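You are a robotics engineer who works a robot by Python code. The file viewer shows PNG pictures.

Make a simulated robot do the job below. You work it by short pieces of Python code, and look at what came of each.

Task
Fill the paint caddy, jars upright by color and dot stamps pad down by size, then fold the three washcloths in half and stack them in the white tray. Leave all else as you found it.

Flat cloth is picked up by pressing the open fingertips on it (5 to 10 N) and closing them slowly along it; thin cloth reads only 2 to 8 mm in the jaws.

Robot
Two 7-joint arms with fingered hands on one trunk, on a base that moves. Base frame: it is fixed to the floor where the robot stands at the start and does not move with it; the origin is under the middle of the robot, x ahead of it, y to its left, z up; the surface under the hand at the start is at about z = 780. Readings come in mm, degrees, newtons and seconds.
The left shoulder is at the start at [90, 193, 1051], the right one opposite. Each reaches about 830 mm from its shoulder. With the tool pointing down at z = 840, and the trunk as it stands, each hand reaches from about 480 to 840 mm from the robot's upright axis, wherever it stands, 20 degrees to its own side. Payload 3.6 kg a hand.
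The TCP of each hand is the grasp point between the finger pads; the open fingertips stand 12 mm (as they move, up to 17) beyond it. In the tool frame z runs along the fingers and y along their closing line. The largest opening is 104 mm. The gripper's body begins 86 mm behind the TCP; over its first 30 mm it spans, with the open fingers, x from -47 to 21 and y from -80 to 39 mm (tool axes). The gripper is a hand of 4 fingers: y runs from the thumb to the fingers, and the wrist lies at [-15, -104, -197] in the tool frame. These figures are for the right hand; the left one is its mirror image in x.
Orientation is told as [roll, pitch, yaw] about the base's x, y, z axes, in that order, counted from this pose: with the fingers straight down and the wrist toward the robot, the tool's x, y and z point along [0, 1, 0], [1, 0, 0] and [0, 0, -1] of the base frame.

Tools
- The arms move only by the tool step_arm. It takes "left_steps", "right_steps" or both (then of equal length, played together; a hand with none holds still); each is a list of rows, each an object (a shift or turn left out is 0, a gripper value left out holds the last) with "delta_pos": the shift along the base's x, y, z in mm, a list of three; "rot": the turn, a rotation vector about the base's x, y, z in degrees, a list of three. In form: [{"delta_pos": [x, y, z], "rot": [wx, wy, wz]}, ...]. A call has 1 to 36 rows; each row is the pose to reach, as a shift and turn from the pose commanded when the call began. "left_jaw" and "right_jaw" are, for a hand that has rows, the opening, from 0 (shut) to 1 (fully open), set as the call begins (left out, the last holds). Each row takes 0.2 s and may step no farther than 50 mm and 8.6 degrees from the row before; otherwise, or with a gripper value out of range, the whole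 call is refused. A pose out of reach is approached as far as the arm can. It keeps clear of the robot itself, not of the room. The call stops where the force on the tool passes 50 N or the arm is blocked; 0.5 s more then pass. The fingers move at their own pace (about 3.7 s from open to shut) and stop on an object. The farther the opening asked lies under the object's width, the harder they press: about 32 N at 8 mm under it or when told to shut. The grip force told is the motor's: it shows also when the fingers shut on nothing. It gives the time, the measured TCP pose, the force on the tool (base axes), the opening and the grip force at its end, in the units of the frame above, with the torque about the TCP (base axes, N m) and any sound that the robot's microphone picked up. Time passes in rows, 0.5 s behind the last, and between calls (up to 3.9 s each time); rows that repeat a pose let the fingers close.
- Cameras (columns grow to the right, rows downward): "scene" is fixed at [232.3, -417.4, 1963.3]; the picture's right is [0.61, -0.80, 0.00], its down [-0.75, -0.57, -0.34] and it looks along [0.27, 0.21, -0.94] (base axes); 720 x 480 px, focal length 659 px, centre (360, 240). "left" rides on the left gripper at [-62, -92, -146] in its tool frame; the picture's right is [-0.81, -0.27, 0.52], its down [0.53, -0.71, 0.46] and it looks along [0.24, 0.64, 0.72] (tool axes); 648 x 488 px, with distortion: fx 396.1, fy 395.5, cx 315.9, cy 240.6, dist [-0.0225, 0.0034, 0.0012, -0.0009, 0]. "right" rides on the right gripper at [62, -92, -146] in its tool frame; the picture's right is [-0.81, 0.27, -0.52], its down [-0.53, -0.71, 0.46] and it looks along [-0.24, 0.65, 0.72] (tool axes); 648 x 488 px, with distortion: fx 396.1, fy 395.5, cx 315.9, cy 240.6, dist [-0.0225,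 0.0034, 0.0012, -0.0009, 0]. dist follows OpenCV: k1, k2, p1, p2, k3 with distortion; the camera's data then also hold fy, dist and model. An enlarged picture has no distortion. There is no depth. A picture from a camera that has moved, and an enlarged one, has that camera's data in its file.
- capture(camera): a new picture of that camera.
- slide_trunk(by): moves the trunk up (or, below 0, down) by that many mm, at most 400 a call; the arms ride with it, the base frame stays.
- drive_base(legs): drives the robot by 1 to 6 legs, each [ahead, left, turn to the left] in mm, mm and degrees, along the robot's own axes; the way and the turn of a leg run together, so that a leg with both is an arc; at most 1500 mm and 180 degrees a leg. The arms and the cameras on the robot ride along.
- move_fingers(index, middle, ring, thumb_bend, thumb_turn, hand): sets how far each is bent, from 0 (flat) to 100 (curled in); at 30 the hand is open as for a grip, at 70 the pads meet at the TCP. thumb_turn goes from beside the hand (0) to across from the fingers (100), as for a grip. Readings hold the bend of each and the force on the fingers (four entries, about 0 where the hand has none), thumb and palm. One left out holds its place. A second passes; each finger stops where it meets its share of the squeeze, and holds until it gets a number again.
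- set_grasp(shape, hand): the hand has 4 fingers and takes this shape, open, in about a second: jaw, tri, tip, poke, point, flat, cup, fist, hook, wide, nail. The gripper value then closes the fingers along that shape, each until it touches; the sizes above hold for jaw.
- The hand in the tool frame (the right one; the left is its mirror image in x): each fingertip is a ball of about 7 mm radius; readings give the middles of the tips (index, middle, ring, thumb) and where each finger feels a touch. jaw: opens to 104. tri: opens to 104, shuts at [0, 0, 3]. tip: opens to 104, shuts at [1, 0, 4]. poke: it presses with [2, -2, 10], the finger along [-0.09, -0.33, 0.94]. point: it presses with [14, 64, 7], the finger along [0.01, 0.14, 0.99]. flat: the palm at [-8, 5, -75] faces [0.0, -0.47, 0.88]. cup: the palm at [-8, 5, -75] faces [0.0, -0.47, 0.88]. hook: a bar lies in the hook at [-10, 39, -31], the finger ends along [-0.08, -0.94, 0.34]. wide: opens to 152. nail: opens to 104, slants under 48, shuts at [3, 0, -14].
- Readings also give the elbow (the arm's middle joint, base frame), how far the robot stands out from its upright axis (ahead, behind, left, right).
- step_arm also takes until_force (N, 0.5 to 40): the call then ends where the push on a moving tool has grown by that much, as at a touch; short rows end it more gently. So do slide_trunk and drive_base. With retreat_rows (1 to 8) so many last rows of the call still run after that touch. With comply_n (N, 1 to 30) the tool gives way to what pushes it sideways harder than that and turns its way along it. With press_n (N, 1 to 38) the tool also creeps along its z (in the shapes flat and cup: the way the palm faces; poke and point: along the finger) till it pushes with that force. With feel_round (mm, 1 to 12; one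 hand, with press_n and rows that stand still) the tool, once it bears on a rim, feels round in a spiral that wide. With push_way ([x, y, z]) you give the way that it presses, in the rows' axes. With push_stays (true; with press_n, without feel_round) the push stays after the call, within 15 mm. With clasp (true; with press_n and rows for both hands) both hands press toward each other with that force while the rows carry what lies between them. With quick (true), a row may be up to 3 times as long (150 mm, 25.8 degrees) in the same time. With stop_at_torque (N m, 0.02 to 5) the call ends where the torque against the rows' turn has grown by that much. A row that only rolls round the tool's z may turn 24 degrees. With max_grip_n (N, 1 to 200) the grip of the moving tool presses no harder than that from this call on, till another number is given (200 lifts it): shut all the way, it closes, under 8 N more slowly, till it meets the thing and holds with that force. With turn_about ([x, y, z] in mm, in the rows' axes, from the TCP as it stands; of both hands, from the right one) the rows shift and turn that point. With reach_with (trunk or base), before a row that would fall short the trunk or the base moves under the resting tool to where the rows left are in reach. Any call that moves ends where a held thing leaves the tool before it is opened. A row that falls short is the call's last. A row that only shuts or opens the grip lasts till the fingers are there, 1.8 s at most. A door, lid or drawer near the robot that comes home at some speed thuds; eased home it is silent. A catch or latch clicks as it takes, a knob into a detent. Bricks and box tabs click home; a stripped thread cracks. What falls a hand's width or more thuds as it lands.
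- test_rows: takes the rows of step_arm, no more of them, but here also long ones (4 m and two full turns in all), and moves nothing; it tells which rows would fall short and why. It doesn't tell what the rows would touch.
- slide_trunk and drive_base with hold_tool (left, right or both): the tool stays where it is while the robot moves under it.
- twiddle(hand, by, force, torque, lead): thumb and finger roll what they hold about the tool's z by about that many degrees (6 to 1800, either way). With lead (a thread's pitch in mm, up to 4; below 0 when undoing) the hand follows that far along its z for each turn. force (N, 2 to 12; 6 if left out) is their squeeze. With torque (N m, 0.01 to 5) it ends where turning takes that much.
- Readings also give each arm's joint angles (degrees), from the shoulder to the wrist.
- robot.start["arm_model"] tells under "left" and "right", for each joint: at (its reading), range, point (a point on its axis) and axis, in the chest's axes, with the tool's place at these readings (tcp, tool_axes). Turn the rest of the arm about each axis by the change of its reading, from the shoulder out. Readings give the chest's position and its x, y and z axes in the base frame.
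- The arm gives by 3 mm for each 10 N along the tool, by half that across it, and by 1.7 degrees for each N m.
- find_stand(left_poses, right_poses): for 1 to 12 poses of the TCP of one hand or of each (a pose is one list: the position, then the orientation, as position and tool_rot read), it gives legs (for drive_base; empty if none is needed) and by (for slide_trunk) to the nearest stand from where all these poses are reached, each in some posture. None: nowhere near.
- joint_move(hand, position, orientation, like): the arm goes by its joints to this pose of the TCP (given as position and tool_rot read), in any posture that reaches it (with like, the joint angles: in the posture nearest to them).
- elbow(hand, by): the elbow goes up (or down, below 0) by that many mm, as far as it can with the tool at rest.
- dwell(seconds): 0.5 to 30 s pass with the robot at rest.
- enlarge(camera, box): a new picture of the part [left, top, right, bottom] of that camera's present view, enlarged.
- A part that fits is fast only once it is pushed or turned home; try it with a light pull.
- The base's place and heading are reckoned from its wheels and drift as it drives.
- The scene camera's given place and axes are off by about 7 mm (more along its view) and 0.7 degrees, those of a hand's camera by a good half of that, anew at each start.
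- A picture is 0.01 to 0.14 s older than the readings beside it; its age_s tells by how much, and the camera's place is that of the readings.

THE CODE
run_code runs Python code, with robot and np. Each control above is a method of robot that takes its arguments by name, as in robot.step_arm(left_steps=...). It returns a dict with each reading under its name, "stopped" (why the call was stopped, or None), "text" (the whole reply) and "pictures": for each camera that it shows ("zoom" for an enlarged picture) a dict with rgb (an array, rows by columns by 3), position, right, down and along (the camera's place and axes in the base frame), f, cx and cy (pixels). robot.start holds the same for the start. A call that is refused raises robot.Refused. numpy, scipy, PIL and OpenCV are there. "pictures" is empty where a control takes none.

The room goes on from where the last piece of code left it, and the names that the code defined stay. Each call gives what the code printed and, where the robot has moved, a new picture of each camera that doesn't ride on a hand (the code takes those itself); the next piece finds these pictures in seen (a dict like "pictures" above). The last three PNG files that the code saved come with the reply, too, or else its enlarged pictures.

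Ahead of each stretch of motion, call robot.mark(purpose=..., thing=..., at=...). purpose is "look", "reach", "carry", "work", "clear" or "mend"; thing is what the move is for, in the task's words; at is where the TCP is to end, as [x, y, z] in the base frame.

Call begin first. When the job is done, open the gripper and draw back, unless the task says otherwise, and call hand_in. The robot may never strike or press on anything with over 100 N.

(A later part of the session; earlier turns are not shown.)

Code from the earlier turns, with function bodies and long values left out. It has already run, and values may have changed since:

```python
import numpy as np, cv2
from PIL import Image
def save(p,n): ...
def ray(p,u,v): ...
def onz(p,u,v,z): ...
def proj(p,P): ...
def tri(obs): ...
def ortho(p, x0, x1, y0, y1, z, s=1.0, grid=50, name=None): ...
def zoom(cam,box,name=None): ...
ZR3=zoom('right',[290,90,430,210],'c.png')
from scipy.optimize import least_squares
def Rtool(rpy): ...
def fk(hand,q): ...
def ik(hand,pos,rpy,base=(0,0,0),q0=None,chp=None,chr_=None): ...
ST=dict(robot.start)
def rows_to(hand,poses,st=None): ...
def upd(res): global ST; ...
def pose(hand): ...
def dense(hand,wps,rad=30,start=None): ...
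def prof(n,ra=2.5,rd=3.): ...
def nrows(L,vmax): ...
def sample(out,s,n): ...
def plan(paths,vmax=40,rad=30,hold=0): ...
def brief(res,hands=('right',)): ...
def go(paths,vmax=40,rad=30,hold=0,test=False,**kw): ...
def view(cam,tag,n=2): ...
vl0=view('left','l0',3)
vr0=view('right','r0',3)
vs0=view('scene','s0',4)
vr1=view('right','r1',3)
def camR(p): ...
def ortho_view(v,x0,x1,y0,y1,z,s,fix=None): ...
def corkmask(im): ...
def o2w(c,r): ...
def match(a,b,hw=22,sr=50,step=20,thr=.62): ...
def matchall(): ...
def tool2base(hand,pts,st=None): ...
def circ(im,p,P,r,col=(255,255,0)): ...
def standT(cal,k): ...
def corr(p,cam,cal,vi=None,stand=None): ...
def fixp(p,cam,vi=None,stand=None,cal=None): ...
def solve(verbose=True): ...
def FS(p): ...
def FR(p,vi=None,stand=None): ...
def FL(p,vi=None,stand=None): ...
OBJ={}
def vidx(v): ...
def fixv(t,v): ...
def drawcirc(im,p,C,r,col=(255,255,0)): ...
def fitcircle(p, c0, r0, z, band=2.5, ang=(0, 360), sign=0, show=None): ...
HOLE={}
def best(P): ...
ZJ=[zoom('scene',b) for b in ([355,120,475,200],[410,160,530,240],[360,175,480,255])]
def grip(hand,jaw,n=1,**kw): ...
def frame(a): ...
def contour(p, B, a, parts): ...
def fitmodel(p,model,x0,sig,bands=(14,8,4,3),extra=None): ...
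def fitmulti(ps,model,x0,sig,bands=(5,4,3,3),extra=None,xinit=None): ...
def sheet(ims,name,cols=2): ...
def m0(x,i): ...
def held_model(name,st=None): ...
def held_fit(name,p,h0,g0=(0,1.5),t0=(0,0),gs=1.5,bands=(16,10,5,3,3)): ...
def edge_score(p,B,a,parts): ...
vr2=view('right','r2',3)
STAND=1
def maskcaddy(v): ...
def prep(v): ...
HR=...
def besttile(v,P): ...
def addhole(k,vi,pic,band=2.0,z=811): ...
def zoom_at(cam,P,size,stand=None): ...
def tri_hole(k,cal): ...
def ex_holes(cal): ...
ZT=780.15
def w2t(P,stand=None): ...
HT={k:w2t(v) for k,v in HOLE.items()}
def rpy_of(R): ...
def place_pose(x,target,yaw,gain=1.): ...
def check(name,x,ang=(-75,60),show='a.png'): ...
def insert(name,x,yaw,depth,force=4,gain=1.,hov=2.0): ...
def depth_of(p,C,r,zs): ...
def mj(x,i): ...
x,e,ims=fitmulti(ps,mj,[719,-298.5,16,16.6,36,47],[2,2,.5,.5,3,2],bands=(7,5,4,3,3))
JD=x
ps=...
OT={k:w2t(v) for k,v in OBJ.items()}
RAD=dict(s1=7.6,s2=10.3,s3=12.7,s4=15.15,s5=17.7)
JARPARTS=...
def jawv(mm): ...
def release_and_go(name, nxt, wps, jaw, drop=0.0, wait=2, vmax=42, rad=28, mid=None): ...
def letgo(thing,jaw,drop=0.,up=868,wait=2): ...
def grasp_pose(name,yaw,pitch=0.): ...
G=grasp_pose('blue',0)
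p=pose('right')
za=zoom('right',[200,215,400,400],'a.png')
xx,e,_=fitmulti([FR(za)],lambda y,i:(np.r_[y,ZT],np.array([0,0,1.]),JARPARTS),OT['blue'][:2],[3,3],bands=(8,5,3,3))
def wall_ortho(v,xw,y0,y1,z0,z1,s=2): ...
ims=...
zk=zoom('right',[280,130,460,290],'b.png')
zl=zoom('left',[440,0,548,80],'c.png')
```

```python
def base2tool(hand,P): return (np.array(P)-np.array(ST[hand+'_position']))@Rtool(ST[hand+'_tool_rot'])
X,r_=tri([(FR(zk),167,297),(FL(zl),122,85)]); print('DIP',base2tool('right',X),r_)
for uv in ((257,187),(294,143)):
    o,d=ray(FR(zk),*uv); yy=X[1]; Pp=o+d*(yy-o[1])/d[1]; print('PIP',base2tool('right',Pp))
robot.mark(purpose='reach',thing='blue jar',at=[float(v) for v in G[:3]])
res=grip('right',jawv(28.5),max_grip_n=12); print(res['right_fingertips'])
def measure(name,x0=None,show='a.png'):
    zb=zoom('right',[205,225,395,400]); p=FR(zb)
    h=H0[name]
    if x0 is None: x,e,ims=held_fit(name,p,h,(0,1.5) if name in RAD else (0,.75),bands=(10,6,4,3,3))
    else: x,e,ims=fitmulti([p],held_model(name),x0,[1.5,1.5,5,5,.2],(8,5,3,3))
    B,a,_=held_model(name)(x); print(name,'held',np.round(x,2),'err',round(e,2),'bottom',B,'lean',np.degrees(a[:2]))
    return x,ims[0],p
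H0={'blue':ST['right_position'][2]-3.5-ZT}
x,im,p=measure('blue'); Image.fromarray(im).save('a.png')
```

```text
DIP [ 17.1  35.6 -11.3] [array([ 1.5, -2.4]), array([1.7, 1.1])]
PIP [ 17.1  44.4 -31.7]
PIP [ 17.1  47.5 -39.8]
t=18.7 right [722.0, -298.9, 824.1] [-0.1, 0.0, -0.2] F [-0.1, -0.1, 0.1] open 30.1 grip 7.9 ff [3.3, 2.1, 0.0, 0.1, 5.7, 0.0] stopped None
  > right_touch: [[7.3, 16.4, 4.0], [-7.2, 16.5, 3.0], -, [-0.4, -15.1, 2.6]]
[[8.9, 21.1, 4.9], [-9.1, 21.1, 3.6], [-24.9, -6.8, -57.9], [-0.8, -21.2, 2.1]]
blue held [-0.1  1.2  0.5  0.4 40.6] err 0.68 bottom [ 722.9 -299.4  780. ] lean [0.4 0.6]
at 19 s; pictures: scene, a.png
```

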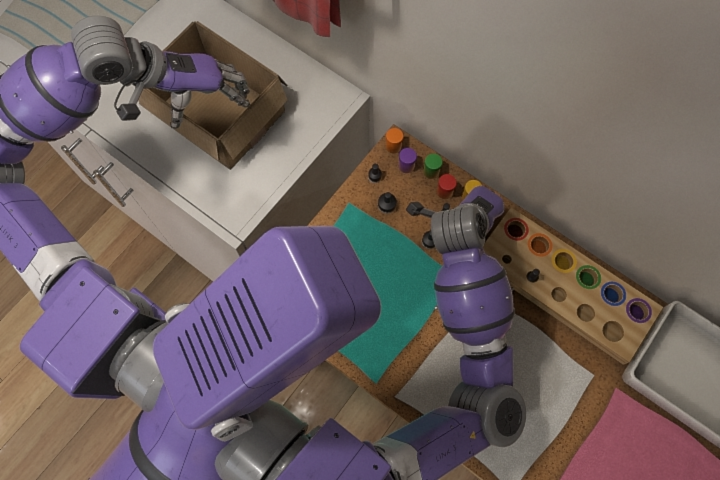

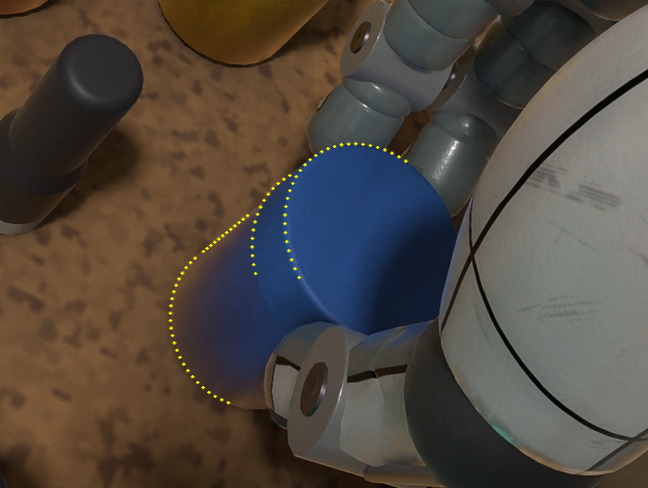

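```python
def carry(name,label,x,yaw,zc=893,hov=5,via=None,gain=1.):
    p=pose('right'); PP=place_pose(x,HT[name]+[0,0,hov],yaw,gain)
    robot.mark(purpose='carry',thing=label,at=[float(v) for v in PP[:3]-[0,0,hov+19]])
    w=[np.r_[p[:2],zc,p[3:]]]+(via or [])+[np.r_[PP[:2],zc,PP[3:]],PP]
    return go({'right':w},vmax=40,rad=24)
def holeoff(refs):
    d=[]
    for k in refs:
        pz=FR(zoom_at('right',HOLE[k],150,STAND)); C,r_,e=fitcircle(pz,HT[k],HR[k]+.05,HT[k][2]); print('  ref',k,np.round(C-HT[k],2).tolist(),round(r_,2),round(e,3))
        if e<.12 and abs(r_-HR[k])<.3: d.append(C-HT[k])
    return np.mean(d,0) if d else np.zeros(3)
carry('blue','blue jar',x,-5)
x,im,p=measure('blue',x); off=holeoff(['green','s3'])
drawcirc(im,p,HT['blue']+off,17,(0,255,255)); drawcirc(im,p,HT['blue']+off,23,(0,255,255)); Image.fromarray(im).save('a.png')
print('miss',held_model('blue')(x)[0]-HT['blue']-off)
```

```text
t=21.5 right [771.6, -584.9, 860.1] [0.3, -0.3, -5.2] F [-0.3, 0.1, -0.1] open 28.3 grip 1.2 ff [0.5, 0.1, 0.0, 0.1, 0.8, 0.1] stopped None
  > right_touch: [[6.2, 15.8, 4.8], -, -, [1.0, -16.7, 4.0]]
blue held [-0.2  0.2 -2.1 -1.  40.6] err 0.46 bottom [ 772.9 -583.5  816. ] lean [-1.5 -2.3]
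  ref green [0.4, -0.08, 0.0] 23.11 0.037
  ref s3 [0.3, -0.03, 0.0] 13.96 0.028
miss [-0.1  0.6  5.6]
at 22 s; pictures: scene, a.png
```

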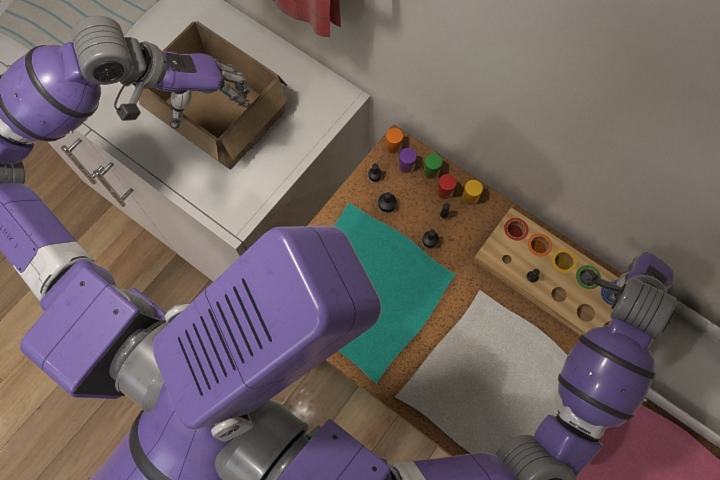

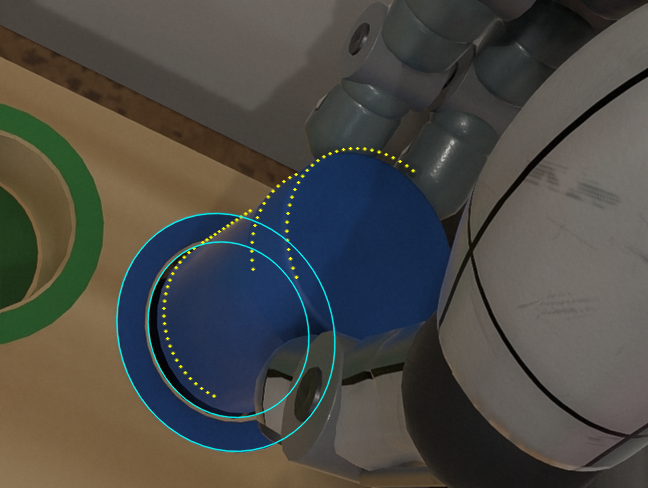

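```python
JARPARTS=[('c',0,15.75,-80,55),('s',3,22,15.75,-1),('c',46.5,16.4,-205,-110),('c',35.8,16.7,-90,-60)]
for hs in (.2,1.5):
    x2,e,ims=fitmulti([p],held_model('blue'),[0,.3,-1,-1,40.6],[1,1,5,5,hs],(10,6,4,3,3)); B,a,_=held_model('blue')(x2); print(np.round(x2,2),e,B-HT['blue']-off,np.degrees(a[:2]))
Image.fromarray(ims[0]).save('a.png'); print(ST['right_fingertips'])
```

```text
[ 0.7 -1.4 -1.8 -0.8 40.6] 0.5298905523404835 [-1.8  1.5  5.6] [-1.3 -2. ]
[ 0.1 -0.2 -2.3  0.1 42. ] 0.48810956834259706 [-1.3  1.2  4.3] [-0.4 -2.6]
[[8.6, 22.1, 3.7], [-9.3, 21.6, 3.0], [-25.1, -7.3, -57.8], [0.1, -22.6, 2.9]]
at 22 s; pictures: a.png
```

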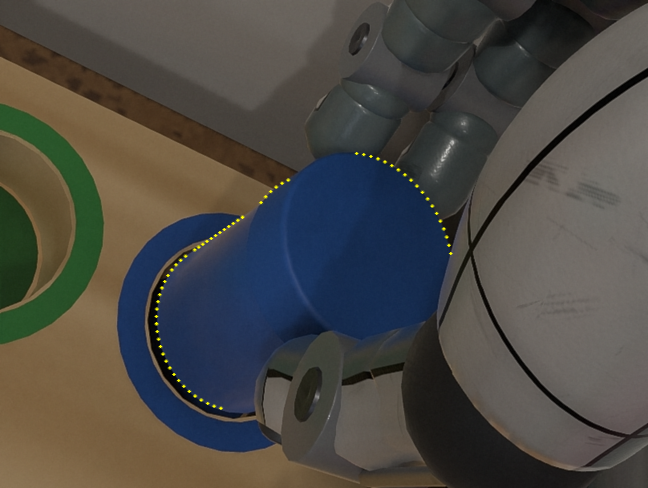

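```python
def tipcentre():
    T=np.array(ST['right_fingertips'])[[0,1,3],:2]; A=2*(T[1:]-T[0]); b=(T[1:]**2).sum(1)-(T[0]**2).sum(); return np.linalg.solve(A,b)
print(tipcentre())
x,e,ims=fitmulti([p],held_model('blue'),[0,.5,-2,0,42.5],[.25,.25,5,5,2],(10,6,4,3,3)); B,a,_=held_model('blue')(x); print(np.round(x,2),e,B-HT['blue']-off,np.degrees(a[:2]))
def insert(name,x,yaw,off=np.zeros(3),force=4,gain=1.,hov=3.0,**kw):
    depth=18 if name in RAD else 20.6
    P1=place_pose(x,HT[name]+off+[0,0,hov],yaw,gain); n=int(np.ceil((depth+hov+.5)/4.8))
    pp=[P1]+[P1-[0,0,(depth+hov+.5)*(i+1)/n,0,0,0] for i in range(n)]
    res=upd(robot.step_arm(right_steps=rows_to('right',pp),until_force=force,**kw)); brief(res)
    B,a,_=held_model(name)(x); print('bottom',B,'below rim',round(HT[name][2]-B[2],1)); return res
res=insert('blue',x,-5,off,right_jaw=jawv(25.3),max_grip_n=8)
zb=zoom('right',[205,225,395,400],'a.png')
```

```text
[0.2 0.5]
[ 0.  -0.5 -4.6  2.7 41.2] 0.43840631059108515 [-3.3  3.   5.2] [ 2.  -5.1]
t=23.9 right [773.5, -583.0, 836.4] [-4.4, -2.5, -4.5] F [-0.1, 0.3, 1.4] open 27.3 grip 7.9 ff [3.8, 3.6, 0.0, 0.1, 6.9, 0.0] stopped stopped in row 7 (right hand): the force on the tool changed by as much as was asked; the commanded pose now lies on the row's line, as far along as the tool got
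  > right_touch: [[7.1, 15.5, 4.3], [-7.2, 15.5, 3.2], -, [-0.4, -15.5, 3.4]]
bottom [ 773.  -583.1  791.7] below rim 18.7
at 24 s; pictures: scene, a.png
```

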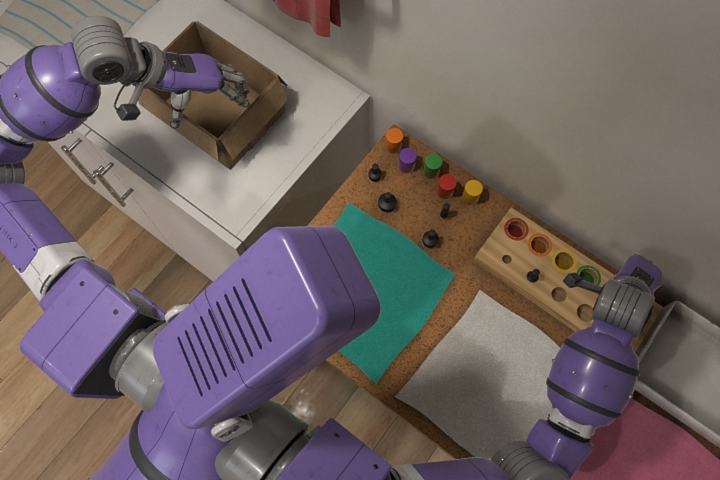

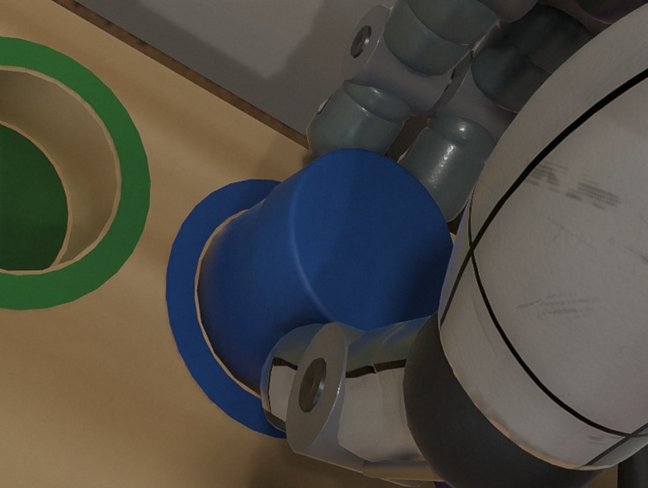

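```python
def grasp_pose(name,yaw,pitch=0.,gx=0.):
    h=38.0 if name in RAD else 40.0; gy=1.8 if name in RAD else .6
    R=Rtool([0,pitch,yaw]); return np.r_[OT[name]+[0,0,h]-R@np.array([gx,gy,3.5]),0,pitch,yaw]
def fetch(name,label,G,jaw,zc=876,via=None):
    p=pose('right'); robot.mark(purpose='reach',thing=label,at=[float(v) for v in G[:3]])
    res=go({'right':[np.r_[p[:2],zc,p[3:]]]+(via or [])+[np.r_[G[:2],zc,G[3:]],G]},vmax=40,rad=22,right_jaw=jaw)
    H0[name]=tool2base('right',[0,1,3.5])[0][2]-ZT
    print('item in tool frame',base2tool('right',OT[name]+[0,0,H0[name]]),'h',round(H0[name],1))
letgo('blue jar',jawv(40))
G=grasp_pose('s4',0,gx=1.); fetch('s4','dot stamp (second largest)',G,jawv(24))
za=zoom('right',[205,225,395,400],'a.png')
res=grip('right',jawv(3),max_grip_n=8); print(res['right_fingertips'],tipcentre())
x,im,p=measure('s4'); Image.fromarray(im).save('b.png')
zoom('scene',[560,250,680,330],'c.png');
```

```text
t=25.2 right [773.6, -582.9, 835.8] [-4.5, -2.6, -4.5] F [-0.2, 0.3, 0.1] open 39.5 grip 0.1 ff [0.0, 0.0, 0.0, 0.1, 0.0, 0.0] stopped None
t=28.2 right [660.3, -259.3, 821.2] [-0.2, -0.1, -0.1] F [-0.3, 0.0, 0.1] open 24.1 grip 0.1 ff [0.1, 0.1, 0.0, 0.0, 0.0, 0.1] stopped None
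item in tool frame [0.7 2.2 3.5] h 37.6
t=29.7 right [660.4, -259.6, 821.6] [-0.2, -0.1, -0.1] F [-0.2, -0.1, 0.1] open 5.6 grip 4.4 ff [2.4, 1.4, 0.0, 0.1, 3.5, 0.0] stopped None
  > right_touch: [[5.0, 5.2, 3.6], [-3.7, 4.2, 3.1], -, [0.0, -5.9, 2.7]]
[[9.2, 9.9, 3.9], [-9.0, 7.6, 3.8], [-25.1, -7.7, -59.6], [0.0, -12.3, 3.0]] [1.2 0.2]
code14:12: RuntimeWarning: invalid value encountered in arccos
  th=q[4]*np.arccos(q[3]/D); hs=np.linspace(q[1],q[2],12)[:,None]
s4 held [ 0.5 -0.3 -0.8 -0.1 37.4] err 0.49 bottom [ 660.3 -258.7  780.7] lean [-0.2 -0.6]
at 30 s; pictures: scene, a.png, b.png, c.png
```

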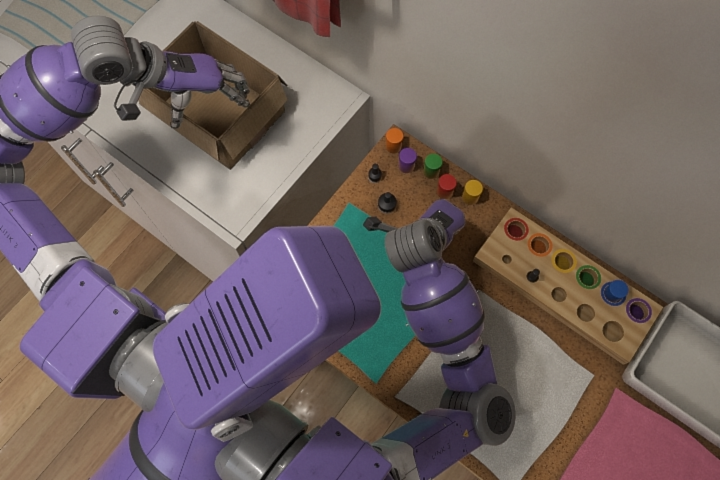

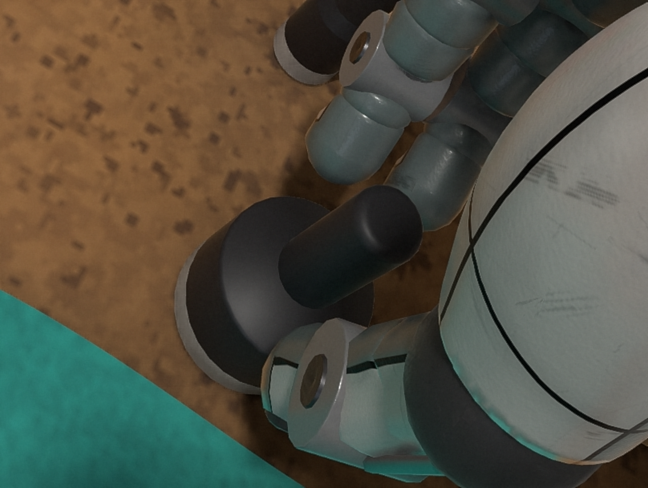

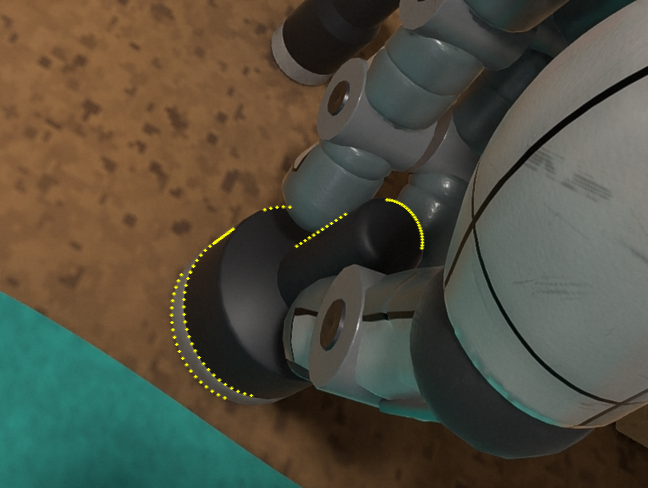

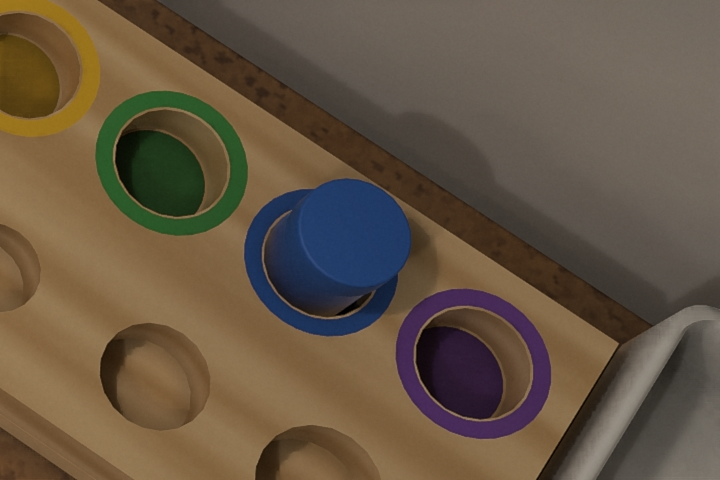

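```python
def carry(name,label,x,yaw,zc=893,hov=5,via=None,gain=1.,**kw):
    p=pose('right'); PP=place_pose(x,HT[name]+[0,0,hov],yaw,gain)
    robot.mark(purpose='carry',thing=label,at=[float(v) for v in PP[:3]-[0,0,hov+19]])
    w=[np.r_[p[:2],zc,p[3:]]]+(via or [])+[np.r_[PP[:2],zc,PP[3:]],PP]
    return go({'right':w},vmax=40,rad=22,**kw)
def hover_check(name,x,refs,free_h=.3):
    zb=zoom('right',[205,225,395,400]); p=FR(zb); m=held_model(name); g=tipcentre(); out=[]
    for dt in ((0,0),(3,0),(-3,0),(0,3),(0,-3)):
        x0=np.r_[g,x[2:]]
        try: x2,e,ims=fitmulti([p],m,x0,[.6,.6,4,4,free_h],(8,5,3,3),xinit=x0+[0,0,*dt,0])
        except Exception as ex: continue
        out.append((edge_score(p,*m(x2)),x2,e,ims[0]))
    s,x2,e,im=max(out,key=lambda o:o[0]); B,a,_=m(x2); off=holeoff(refs)
    print(name,'tips',g,'held',np.round(x2,2),'score',round(float(s),3),'err',round(e,2),'miss',B-HT[name]-off,'lean',np.degrees(a[:2]))
    drawcirc(im,p,HT[name]+off,HR[name] if name in RAD else 17,(0,255,255)); Image.fromarray(im).save('a.png')
    return x2,off
carry('s4','dot stamp (second largest)',x,-5,zc=895,right_jaw=0.,max_grip_n=6)
x,off=hover_check('s4',x,['s3','yellow'])
```

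```text
t=32.8 right [711.8, -563.4, 856.1] [-0.5, -0.1, -5.1] F [0.0, 0.0, -0.1] open 6.3 grip 4.1 ff [2.7, 1.6, 0.1, 0.0, 3.3, 0.0] stopped None
  > right_touch: [[6.0, 5.3, 3.3], [-3.7, 3.4, 3.7], -, [0.7, -6.2, 2.7]]
  ref s3 [0.28, -0.11, 0.0] 13.92 0.026
  ref yellow [0.2, -0.15, 0.0] 23.03 0.035
s4 tips [1.8 0.6] held [ 0.9 -0.6 -1.2  1.7 37.2] score 0.333 err 0.48 miss [-1.6  0.9  5.3] lean [ 1.5 -0.8]
at 33 s; pictures: scene, a.png
```

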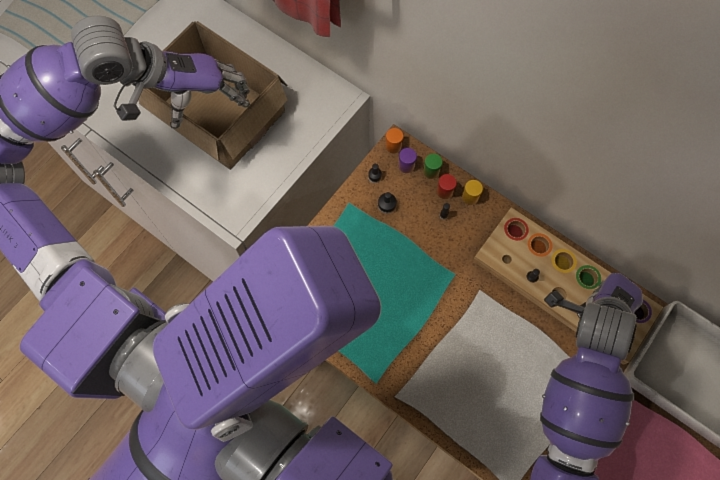

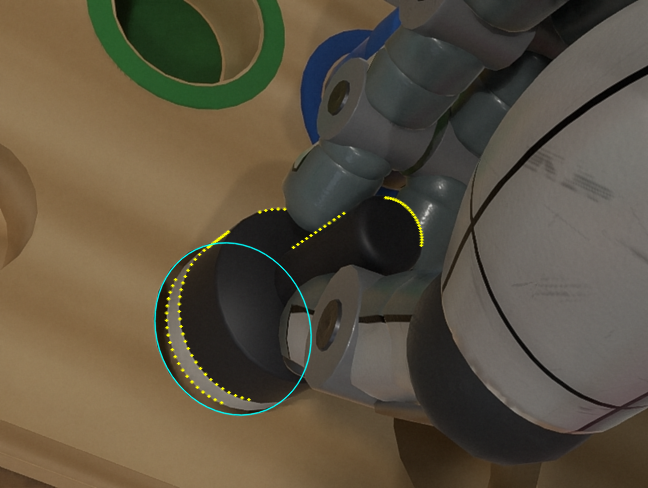

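```python
def seated(name,x): return HT[name][2]-held_model(name)(x)[0][2]>(16 if name in RAD else 18)
res=insert('s4',x,-5,off,gain=.5,hov=4)
zb=zoom('right',[205,225,395,400],'b.png')
if seated('s4',x):
    letgo('dot stamp (second largest)',jawv(22))
    G=grasp_pose('s5',10,gx=1.3); G[:2]+=[1.0,0]; fetch('s5','dot stamp (largest)',G,jawv(24))
    res=grip('right',0.,max_grip_n=6); print(res['right_fingertips'],tipcentre())
    x,im,p=measure('s5'); Image.fromarray(im).save('a.png')
```

```text
t=34.3 right [713.3, -563.8, 833.2] [-0.5, -0.8, -5.1] F [-0.6, 0.5, 1.7] open 5.9 grip 3.5 ff [2.8, 1.4, 0.1, 0.0, 3.7, 0.0] stopped None
  > right_touch: [[5.8, 5.2, 4.1], [-3.4, 4.4, 3.4], -, [1.0, -5.3, 2.9]]
bottom [ 712.3 -562.4  792.5] below rim 17.6
t=35.7 right [713.3, -563.9, 832.6] [-0.5, -0.8, -5.1] F [-0.3, 0.1, 0.0] open 22.4 grip 0.1 ff [0.1, 0.0, 0.0, 0.0, 0.0, 0.0] stopped None
t=39.1 right [673.1, -149.5, 821.3] [0.0, 0.1, 10.1] F [0.0, 0.1, 0.3] open 23.4 grip 0.2 ff [0.0, 0.0, 0.0, 0.0, 0.0, 0.0] stopped None
item in tool frame [1.3 0.8 3.5] h 37.6
t=40.6 right [673.0, -149.5, 821.5] [0.1, 0.0, 10.1] F [0.0, 0.1, 0.6] open 3.5 grip 4.5 ff [3.0, 1.7, 0.1, 0.1, 4.0, 0.0] stopped None
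  > right_touch: [[6.1, 4.2, 4.6], [-5.1, 3.5, 2.5], -, [0.2, -6.1, 2.4]]
[[8.5, 7.3, 4.3], [-9.1, 7.0, 3.6], [-24.2, -6.9, -59.3], [-1.1, -11.7, 3.3]] [-0.2 -0.2]
s5 held [ 0.5 -0.6  1.1  0.9 37.4] err 0.42 bottom [ 671.8 -149.9  780.6] lean [0.7 1.2]
at 41 s; pictures: scene, b.png, a.png
```

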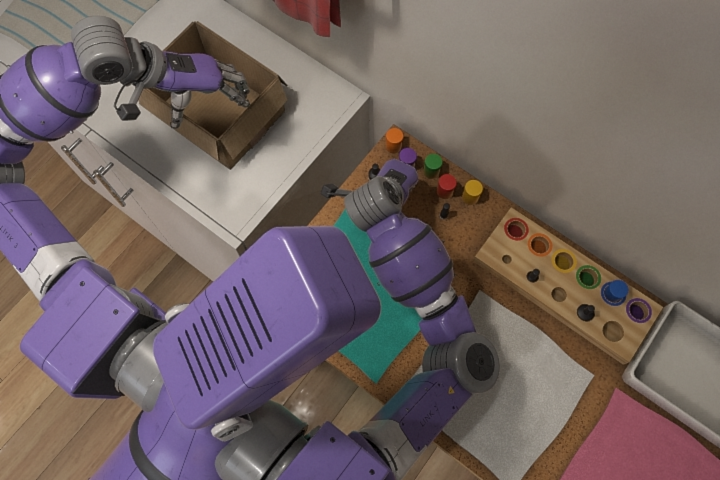

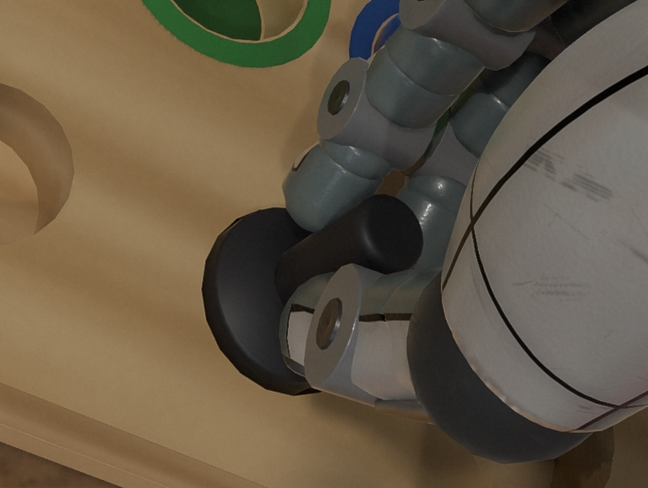

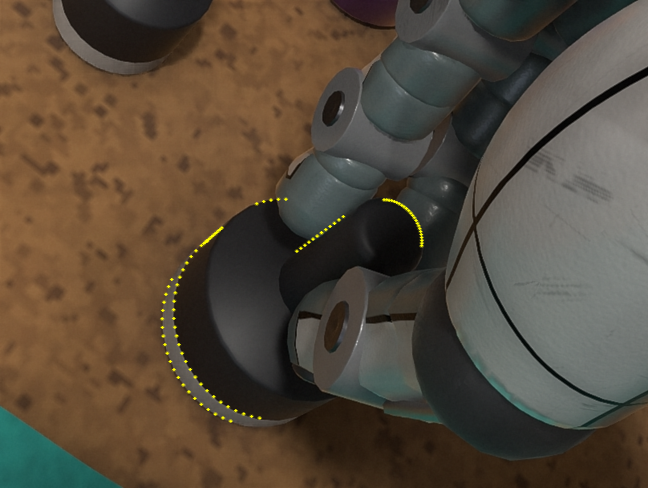

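```python
carry('s5','dot stamp (largest)',x,-5,zc=896,gain=.5)
x,off=hover_check('s5',x,['s3','green'])
```

```text
t=44.6 right [712.6, -619.1, 855.8] [0.0, -0.5, -4.9] F [-0.1, 0.1, 0.0] open 2.1 grip 5.7 ff [4.2, 2.8, 0.1, 0.1, 5.5, 0.1] stopped None
  > right_touch: [[6.6, 3.3, 4.7], [-4.9, 3.9, 4.0], -, [0.8, -5.9, 2.9]]
  ref s3 [0.26, -0.13, 0.0] 13.95 0.023
  ref green [0.29, -0.19, 0.0] 23.12 0.036
s5 tips [-0.1 -0.3] held [ 0.5 -0.8  0.3  1.  37.4] score 0.325 err 0.52 miss [-0.8 -0.   4.8] lean [0.5 0.3]
at 45 s; pictures: scene, a.png
```

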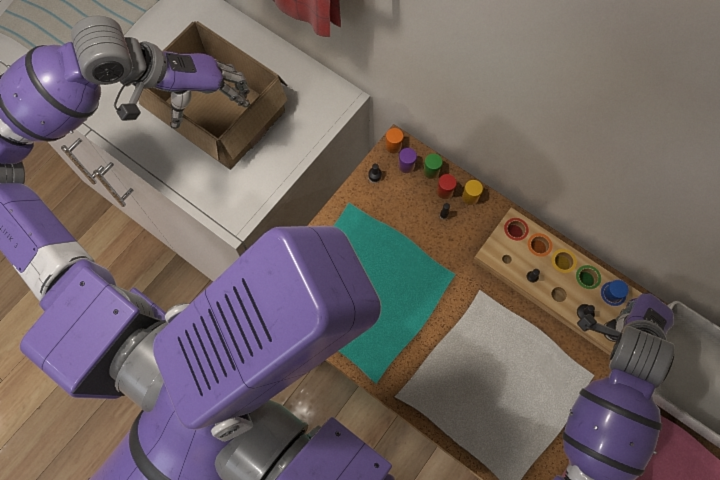

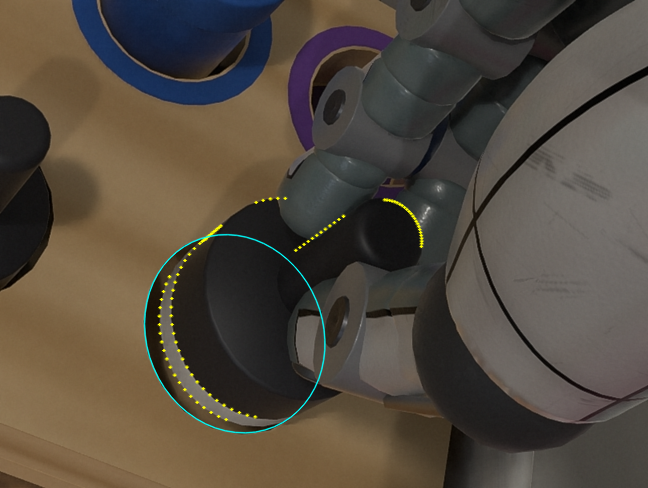

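```python
res=insert('s5',x,-5,off,gain=.5,hov=3)
zb=zoom('right',[205,225,395,400],'b.png')
if seated('s5',x):
    letgo('dot stamp (largest)',jawv(22))
    G=grasp_pose('s3',15,gx=.8); G[:2]+=[1.6,.3]; fetch('s3','dot stamp (middle)',G,jawv(24))
    res=grip('right',0.,max_grip_n=6); print(res['right_fingertips'],tipcentre())
    x,im,p=measure('s3'); Image.fromarray(im).save('a.png')
```

```text
t=46.2 right [713.5, -618.9, 833.1] [0.4, -0.2, -4.9] F [-0.5, 0.4, 1.5] open 3.5 grip 5.3 ff [5.2, 2.5, 0.1, 0.0, 6.4, 0.1] stopped None
  > right_touch: [[6.9, 4.1, 3.9], [-4.8, 3.4, 3.9], -, [0.6, -7.0, 2.9]]
bottom [ 712.2 -618.3  792.2] below rim 17.9
t=47.7 right [713.5, -619.1, 832.8] [0.4, -0.2, -4.9] F [-0.2, 0.2, 0.3] open 21.7 grip 0.1 ff [0.0, 0.0, 0.0, 0.1, 0.1, 0.1] stopped None
t=51.7 right [707.0, -93.3, 821.4] [0.1, -0.3, 14.8] F [-0.2, 0.1, 0.2] open 22.8 grip 0.1 ff [0.0, 0.0, 0.0, 0.0, 0.0, 0.0] stopped None
item in tool frame [0.4 0.  3.5] h 37.8
t=53.2 right [706.8, -93.5, 821.4] [0.1, -0.4, 14.8] F [-0.1, 0.1, 0.1] open 2.8 grip 5.0 ff [2.6, 3.0, 0.1, 0.0, 3.8, 0.0] stopped None
  > right_touch: [[3.1, 5.1, 3.9], [-6.1, 7.6, 3.6], -, [-1.4, -3.7, 4.2]]
[[9.3, 7.0, 4.3], [-9.0, 11.1, 3.5], [-24.8, -7.2, -60.3], [0.0, -10.2, 3.0]] [-1.5  1.7]
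s3 held [-1.8  1.9  0.4  3.4 37.5] err 0.43 bottom [707.3 -95.5 780.5] lean [2.8 1. ]
at 53 s; pictures: scene, b.png, a.png
```

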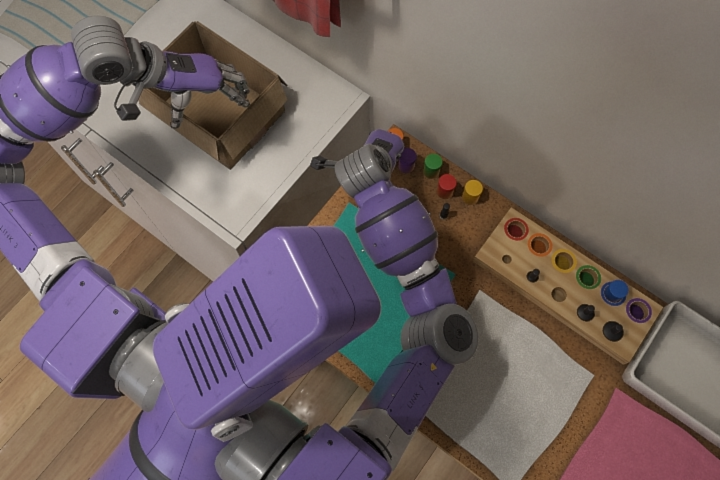

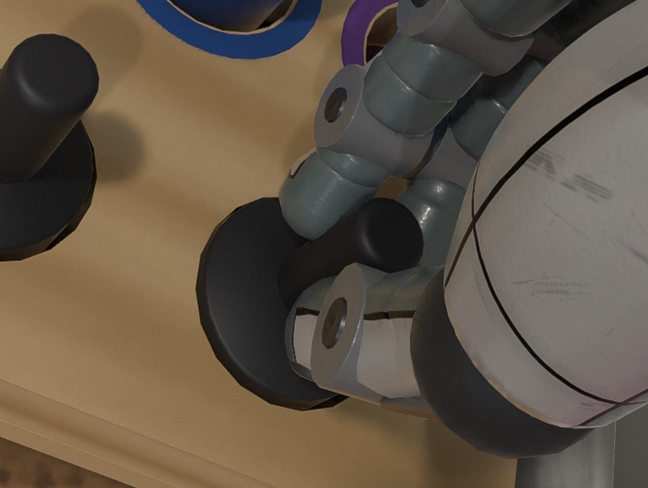

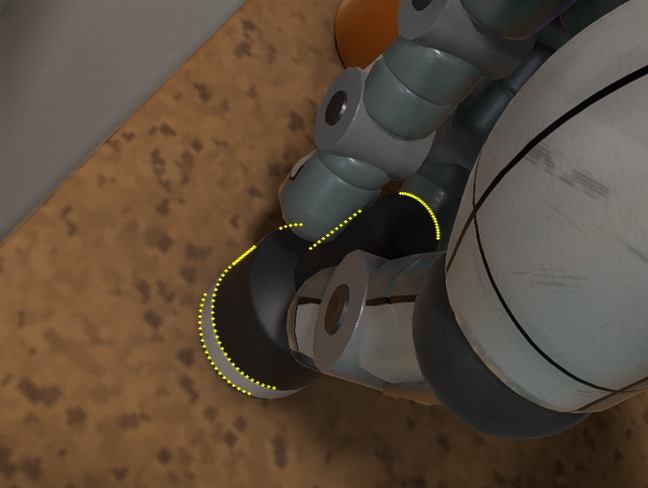

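```python
carry('s3','dot stamp (middle)',x,0,zc=896,gain=.5)
x,off=hover_check('s3',x,['s1','orange'])
```

```text
t=56.8 right [710.1, -505.2, 856.0] [0.1, -1.3, 0.0] F [0.0, -0.1, 0.0] open 4.2 grip 5.7 ff [3.0, 4.3, 0.0, 0.0, 5.1, 0.0] stopped None
  > right_touch: [[5.2, 5.2, 3.8], [-5.8, 7.1, 2.8], -, [-0.7, -4.6, 2.7]]
  ref s1 [0.19, 0.14, 0.0] 9.0 0.007
  ref orange [0.24, 0.05, 0.0] 23.16 0.044
s3 tips [-1.   1.3] held [-1.4  0.1 -1.1  2.2 35.1] score 0.32 err 0.34 miss [-1.7  0.9  7.3] lean [ 0.9 -1.2]
at 57 s; pictures: scene, a.png
```

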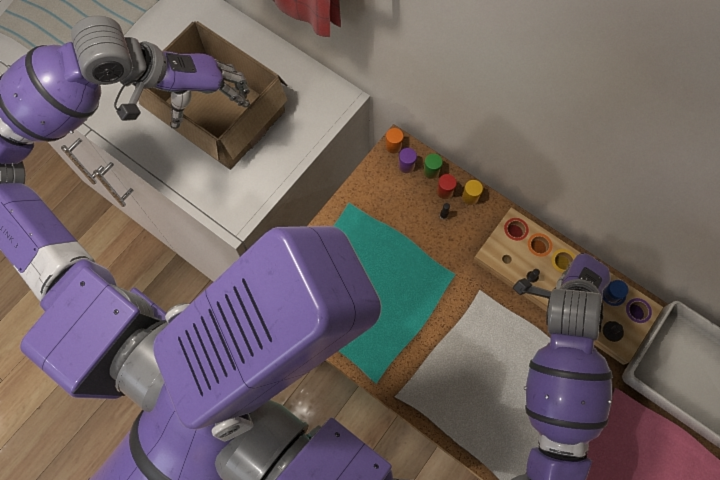

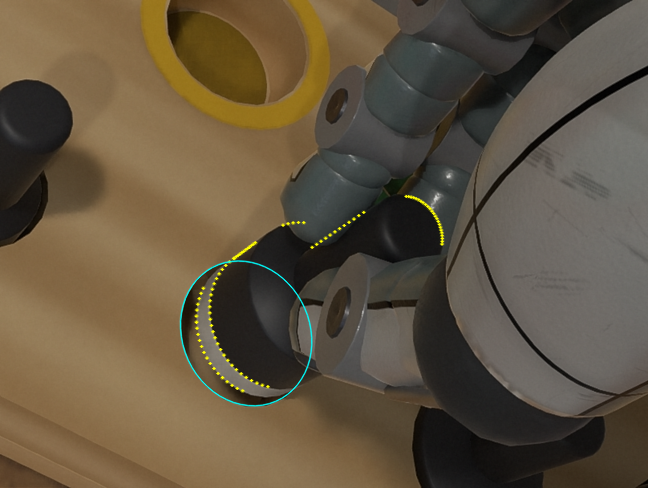

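```python
import inspect
def fitmulti(ps,model,x0,sig,bands=(5,4,3,3),extra=None,xinit=None):
    imgs=[cv2.GaussianBlur(np.log(p['rgb'].astype(np.float32)+15),(0,0),1.0) for p in ps]
    x0=np.array(x0,float); x=x0.copy() if xinit is None else np.array(xinit,float); sig=np.array(sig,float)
    for b in bands:
        D=[]
        for i,(p,img) in enumerate(zip(ps,imgs)):
            uv,n,_=contour(p,*model(x,i)); ss=np.arange(-b-1,b+1.01,.25)
            Q=(uv[:,None]+ss[None,:,None]*n[:,None]-.5).astype(np.float32)
            v=cv2.remap(img,Q[...,0],Q[...,1],cv2.INTER_LINEAR,borderMode=cv2.BORDER_REPLICATE)
            g=np.linalg.norm(v[:,8:]-v[:,:-8],axis=2); k=g.argmax(1); E=uv+ss[k+4][:,None]*n
            h_,w_=img.shape[:2]
            w=np.clip(g.max(1)/.12,0,1)*((k>0)&(k<g.shape[1]-1))*(E[:,0]>2)*(E[:,0]<w_-2)*(E[:,1]>2)*(E[:,1]<h_-2)
            D.append((E,n,w))
        def f(x):
            r=[w*((contour(p,*model(x,i))[0]-E)*n).sum(1) for i,(p,(E,n,w)) in enumerate(zip(ps,D))]+[np.tile((x-x0)/sig/8,200)]
            return np.concatenate(r)
        s=least_squares(f,x,loss='cauchy',f_scale=max(1,b/5),x_scale=sig); x=s.x
    ims=[]
    for i,p in enumerate(ps):
        im=p['rgb'].copy()
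        for q in contour(p,*model(x,i))[0]: cv2.circle(im,tuple(np.round((q-.5)*16).astype(int)),16,(255,255,0),-1,cv2.LINE_AA,4)
        ims.append(im)
    return x,np.mean(np.abs(s.fun[:sum(len(d[0]) for d in D)])),ims
x[4]=H0['s3']
x,off=hover_check('s3',x,['s1','orange'])
```

```text
ref s1 [0.19, 0.14, 0.0] 9.0 0.003
  ref orange [0.24, 0.04, 0.0] 23.16 0.043
s3 tips [-1.   1.3] held [-2.4  1.8 -1.8  3.3 37.4] score 0.318 err 0.46 miss [-0.8  0.4  5.1] lean [ 2.  -1.9]
at 57 s; pictures: a.png
```

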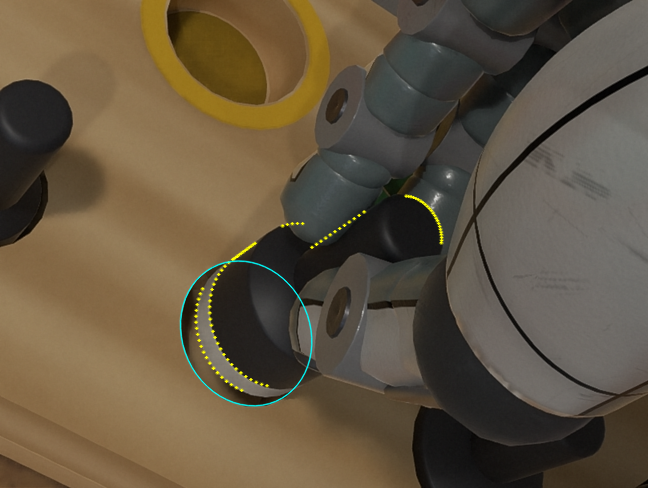

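```python
res=insert('s3',x,0,off,gain=.6,hov=3)
zb=zoom('right',[205,225,395,400],'b.png')
if seated('s3',x):
    letgo('dot stamp (middle)',jawv(22))
    G=grasp_pose('red',0); fetch('red','red jar',G,jawv(42))
    res=grip('right',jawv(20),max_grip_n=8); print(res['right_fingertips'],tipcentre())
    x,im,p=measure('red',[*tipcentre(),0,0,H0['red']]); Image.fromarray(im).save('a.png')
```

```text
t=58.4 right [710.7, -504.5, 832.4] [-0.9, -2.1, 0.1] F [-0.2, 0.1, 0.8] open 4.2 grip 6.6 ff [2.9, 4.3, 0.1, 0.0, 5.3, 0.0] stopped None
  > right_touch: [[4.3, 5.0, 3.9], [-6.1, 5.9, 3.1], -, [-1.1, -4.8, 3.3]]
bottom [ 711.8 -506.3  791.6] below rim 18.5
t=59.8 right [710.7, -504.4, 832.4] [-0.9, -2.1, 0.1] F [-0.2, -0.1, 0.3] open 21.3 grip 0.1 ff [0.0, 0.0, 0.0, 0.0, 0.1, 0.0] stopped None
t=62.6 right [764.8, -220.8, 823.8] [-0.2, -0.2, -0.1] F [-0.2, 0.0, 0.2] open 39.9 grip 0.1 ff [0.0, 0.1, 0.1, 0.0, 0.0, 0.0] stopped None
item in tool frame [-0.4  0.4  3.5] h 40.2
t=63.9 right [764.7, -221.3, 823.6] [-0.2, -0.2, -0.1] F [-0.2, 0.1, 0.2] open 27.3 grip 7.7 ff [4.0, 3.5, 0.0, 0.0, 7.5, 0.1] stopped None
  > right_touch: [[5.6, 14.9, 3.9], [-6.7, 14.4, 4.1], -, [-0.1, -16.7, 2.6]]
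[[8.4, 19.8, 3.9], [-9.5, 19.5, 4.3], [-24.6, -6.9, -60.3], [0.2, -21.1, 3.9]] [-0.2  0.3]
red held [ 0.1 -0.3  0.6 -0.6 40.2] err 0.59 bottom [ 765.  -221.8  780. ] lean [-0.8  0.8]
at 64 s; pictures: scene, b.png, a.png
```

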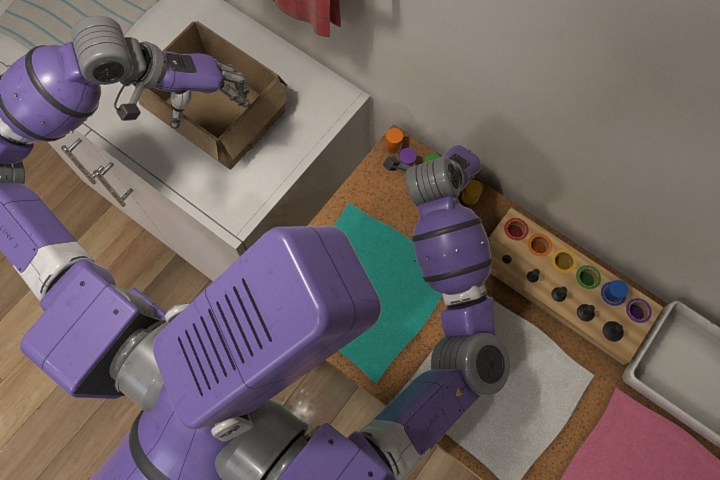

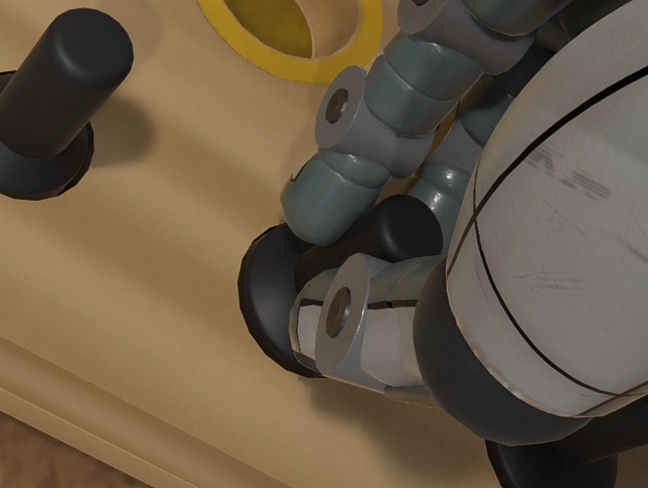

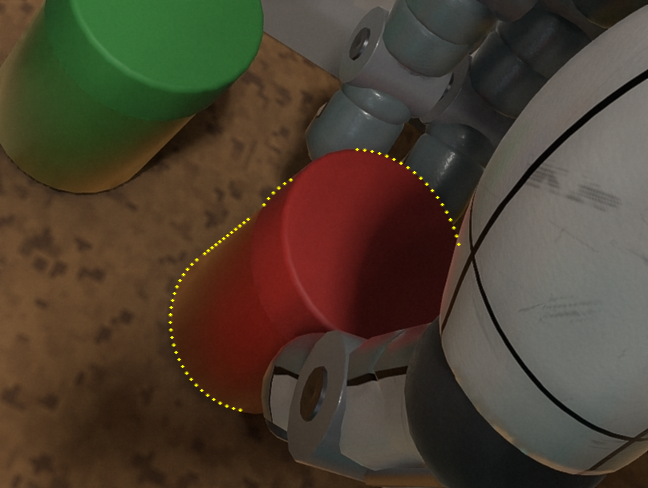

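```python
def holeoff(refs):
    d=[]
    for k in refs:
        pz=FR(zoom_at('right',HOLE[k],170,STAND))
        if k in RAD: C,r_,e=fitcircle(pz,HT[k],HR[k]+.05,HT[k][2])
        else:
            xx,e,_=fitmulti([pz],lambda y,i:(np.r_[y,HT[k][2]],np.array([0,0,1.]),[('c',0,23.08,-95,50)]),HT[k][:2],[2,2],(8,5,3)); C=np.r_[xx,HT[k][2]]; r_=23.08; e/=8
        print('  ref',k,np.round(C-HT[k],2).tolist(),round(r_,2),round(e,3))
        if e<.12 and abs(r_-HR[k])<.3: d.append(C-HT[k])
    return np.mean(d,0) if d else np.array([.25,0,0])
carry('red','red jar',x,0,zc=892,gain=.5)
x,off=hover_check('red',x,['red'])
```

```text
t=66.2 right [771.1, -376.7, 858.9] [0.4, 0.6, 0.0] F [-0.2, 0.1, -0.3] open 27.3 grip 7.9 ff [4.0, 3.8, 0.0, 0.0, 7.7, 0.0] stopped None
  > right_touch: [[5.7, 14.7, 4.4], [-7.1, 14.4, 3.8], -, [-0.2, -17.0, 2.7]]
  ref red [0.13, 0.16, 0.0] 23.08 0.028
red tips [-0.2 -0.2] held [-0.4 -0.1  0.5 -0.7 40.1] score 0.314 err 0.59 miss [-0.2 -0.8  4.9] lean [-0.1  0.1]
at 66 s; pictures: scene, a.png
```

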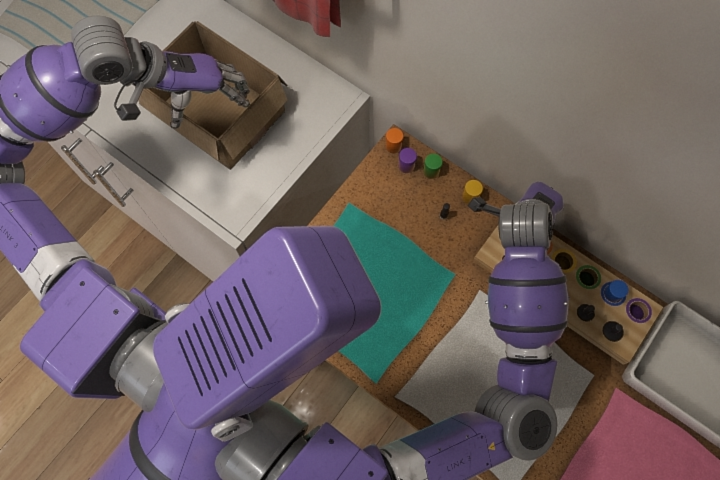

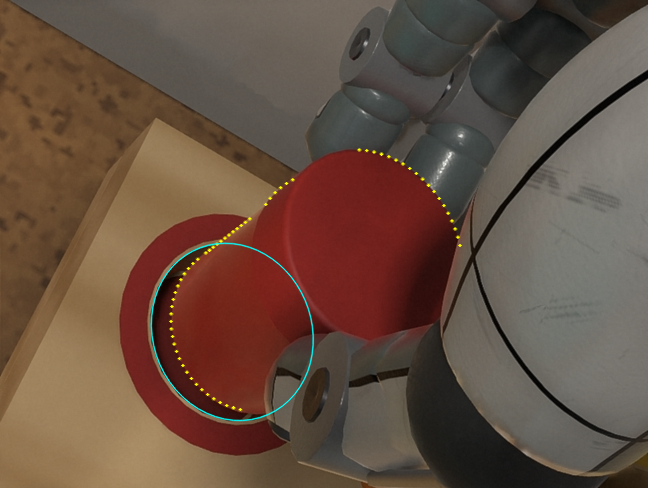

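```python
res=insert('red',x,0,off,gain=.5,hov=3)
zb=zoom('right',[205,225,395,400],'b.png')
if seated('red',x):
    letgo('red jar',jawv(38))
    G=grasp_pose('s1',0,gx=.6); G[:2]+=[1.2,0]; fetch('s1','dot stamp (smallest)',G,jawv(38),zc=868)
    res=grip('right',0.,max_grip_n=6); print(res['right_fingertips'],tipcentre())
    x,im,p=measure('s1',[*tipcentre(),0,0,H0['s1']]); Image.fromarray(im).save('a.png')
```

```text
t=67.9 right [771.7, -375.8, 834.7] [0.0, 0.2, 0.1] F [-0.2, -0.1, 1.5] open 27.6 grip 8.0 ff [4.2, 4.0, 0.1, 0.0, 8.2, 0.0] stopped None
  > right_touch: [[6.5, 15.7, 4.1], [-6.4, 15.4, 3.5], -, [0.2, -16.9, 2.8]]
bottom [ 771.9 -376.6  791.1] below rim 19.3
t=69.4 right [771.4, -375.9, 833.4] [0.0, 0.3, 0.0] F [0.0, 0.2, 0.1] open 38.8 grip 0.1 ff [0.0, 0.0, 0.0, 0.0, 0.0, 0.0] stopped None
t=71.4 right [721.7, -249.4, 821.6] [0.3, -0.3, 0.0] F [-0.2, -0.2, 0.2] open 38.8 grip 0.1 ff [0.0, 0.0, 0.1, 0.0, 0.0, 0.1] stopped None
item in tool frame [0.5 0.6 3.5] h 38.0
t=73.5 right [721.4, -249.1, 821.4] [0.3, -0.3, 0.1] F [0.0, -0.3, 0.4] open 5.2 grip 5.7 ff [3.4, 3.5, 0.0, 0.1, 5.3, 0.1] stopped None
  > right_touch: [[4.8, 4.9, 4.1], [-4.9, 4.7, 4.0], -, [-0.4, -6.5, 3.5]]
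[[9.2, 7.4, 4.0], [-9.6, 8.3, 4.3], [-24.8, -7.4, -59.5], [0.5, -12.2, 3.3]] [-0.6  0. ]
s1 held [-0.2  0.7 -0.7  0.6 37.9] err 0.56 bottom [ 721.9 -248.6  780. ] lean [ 0.3 -1. ]
at 74 s; pictures: scene, b.png, a.png
```

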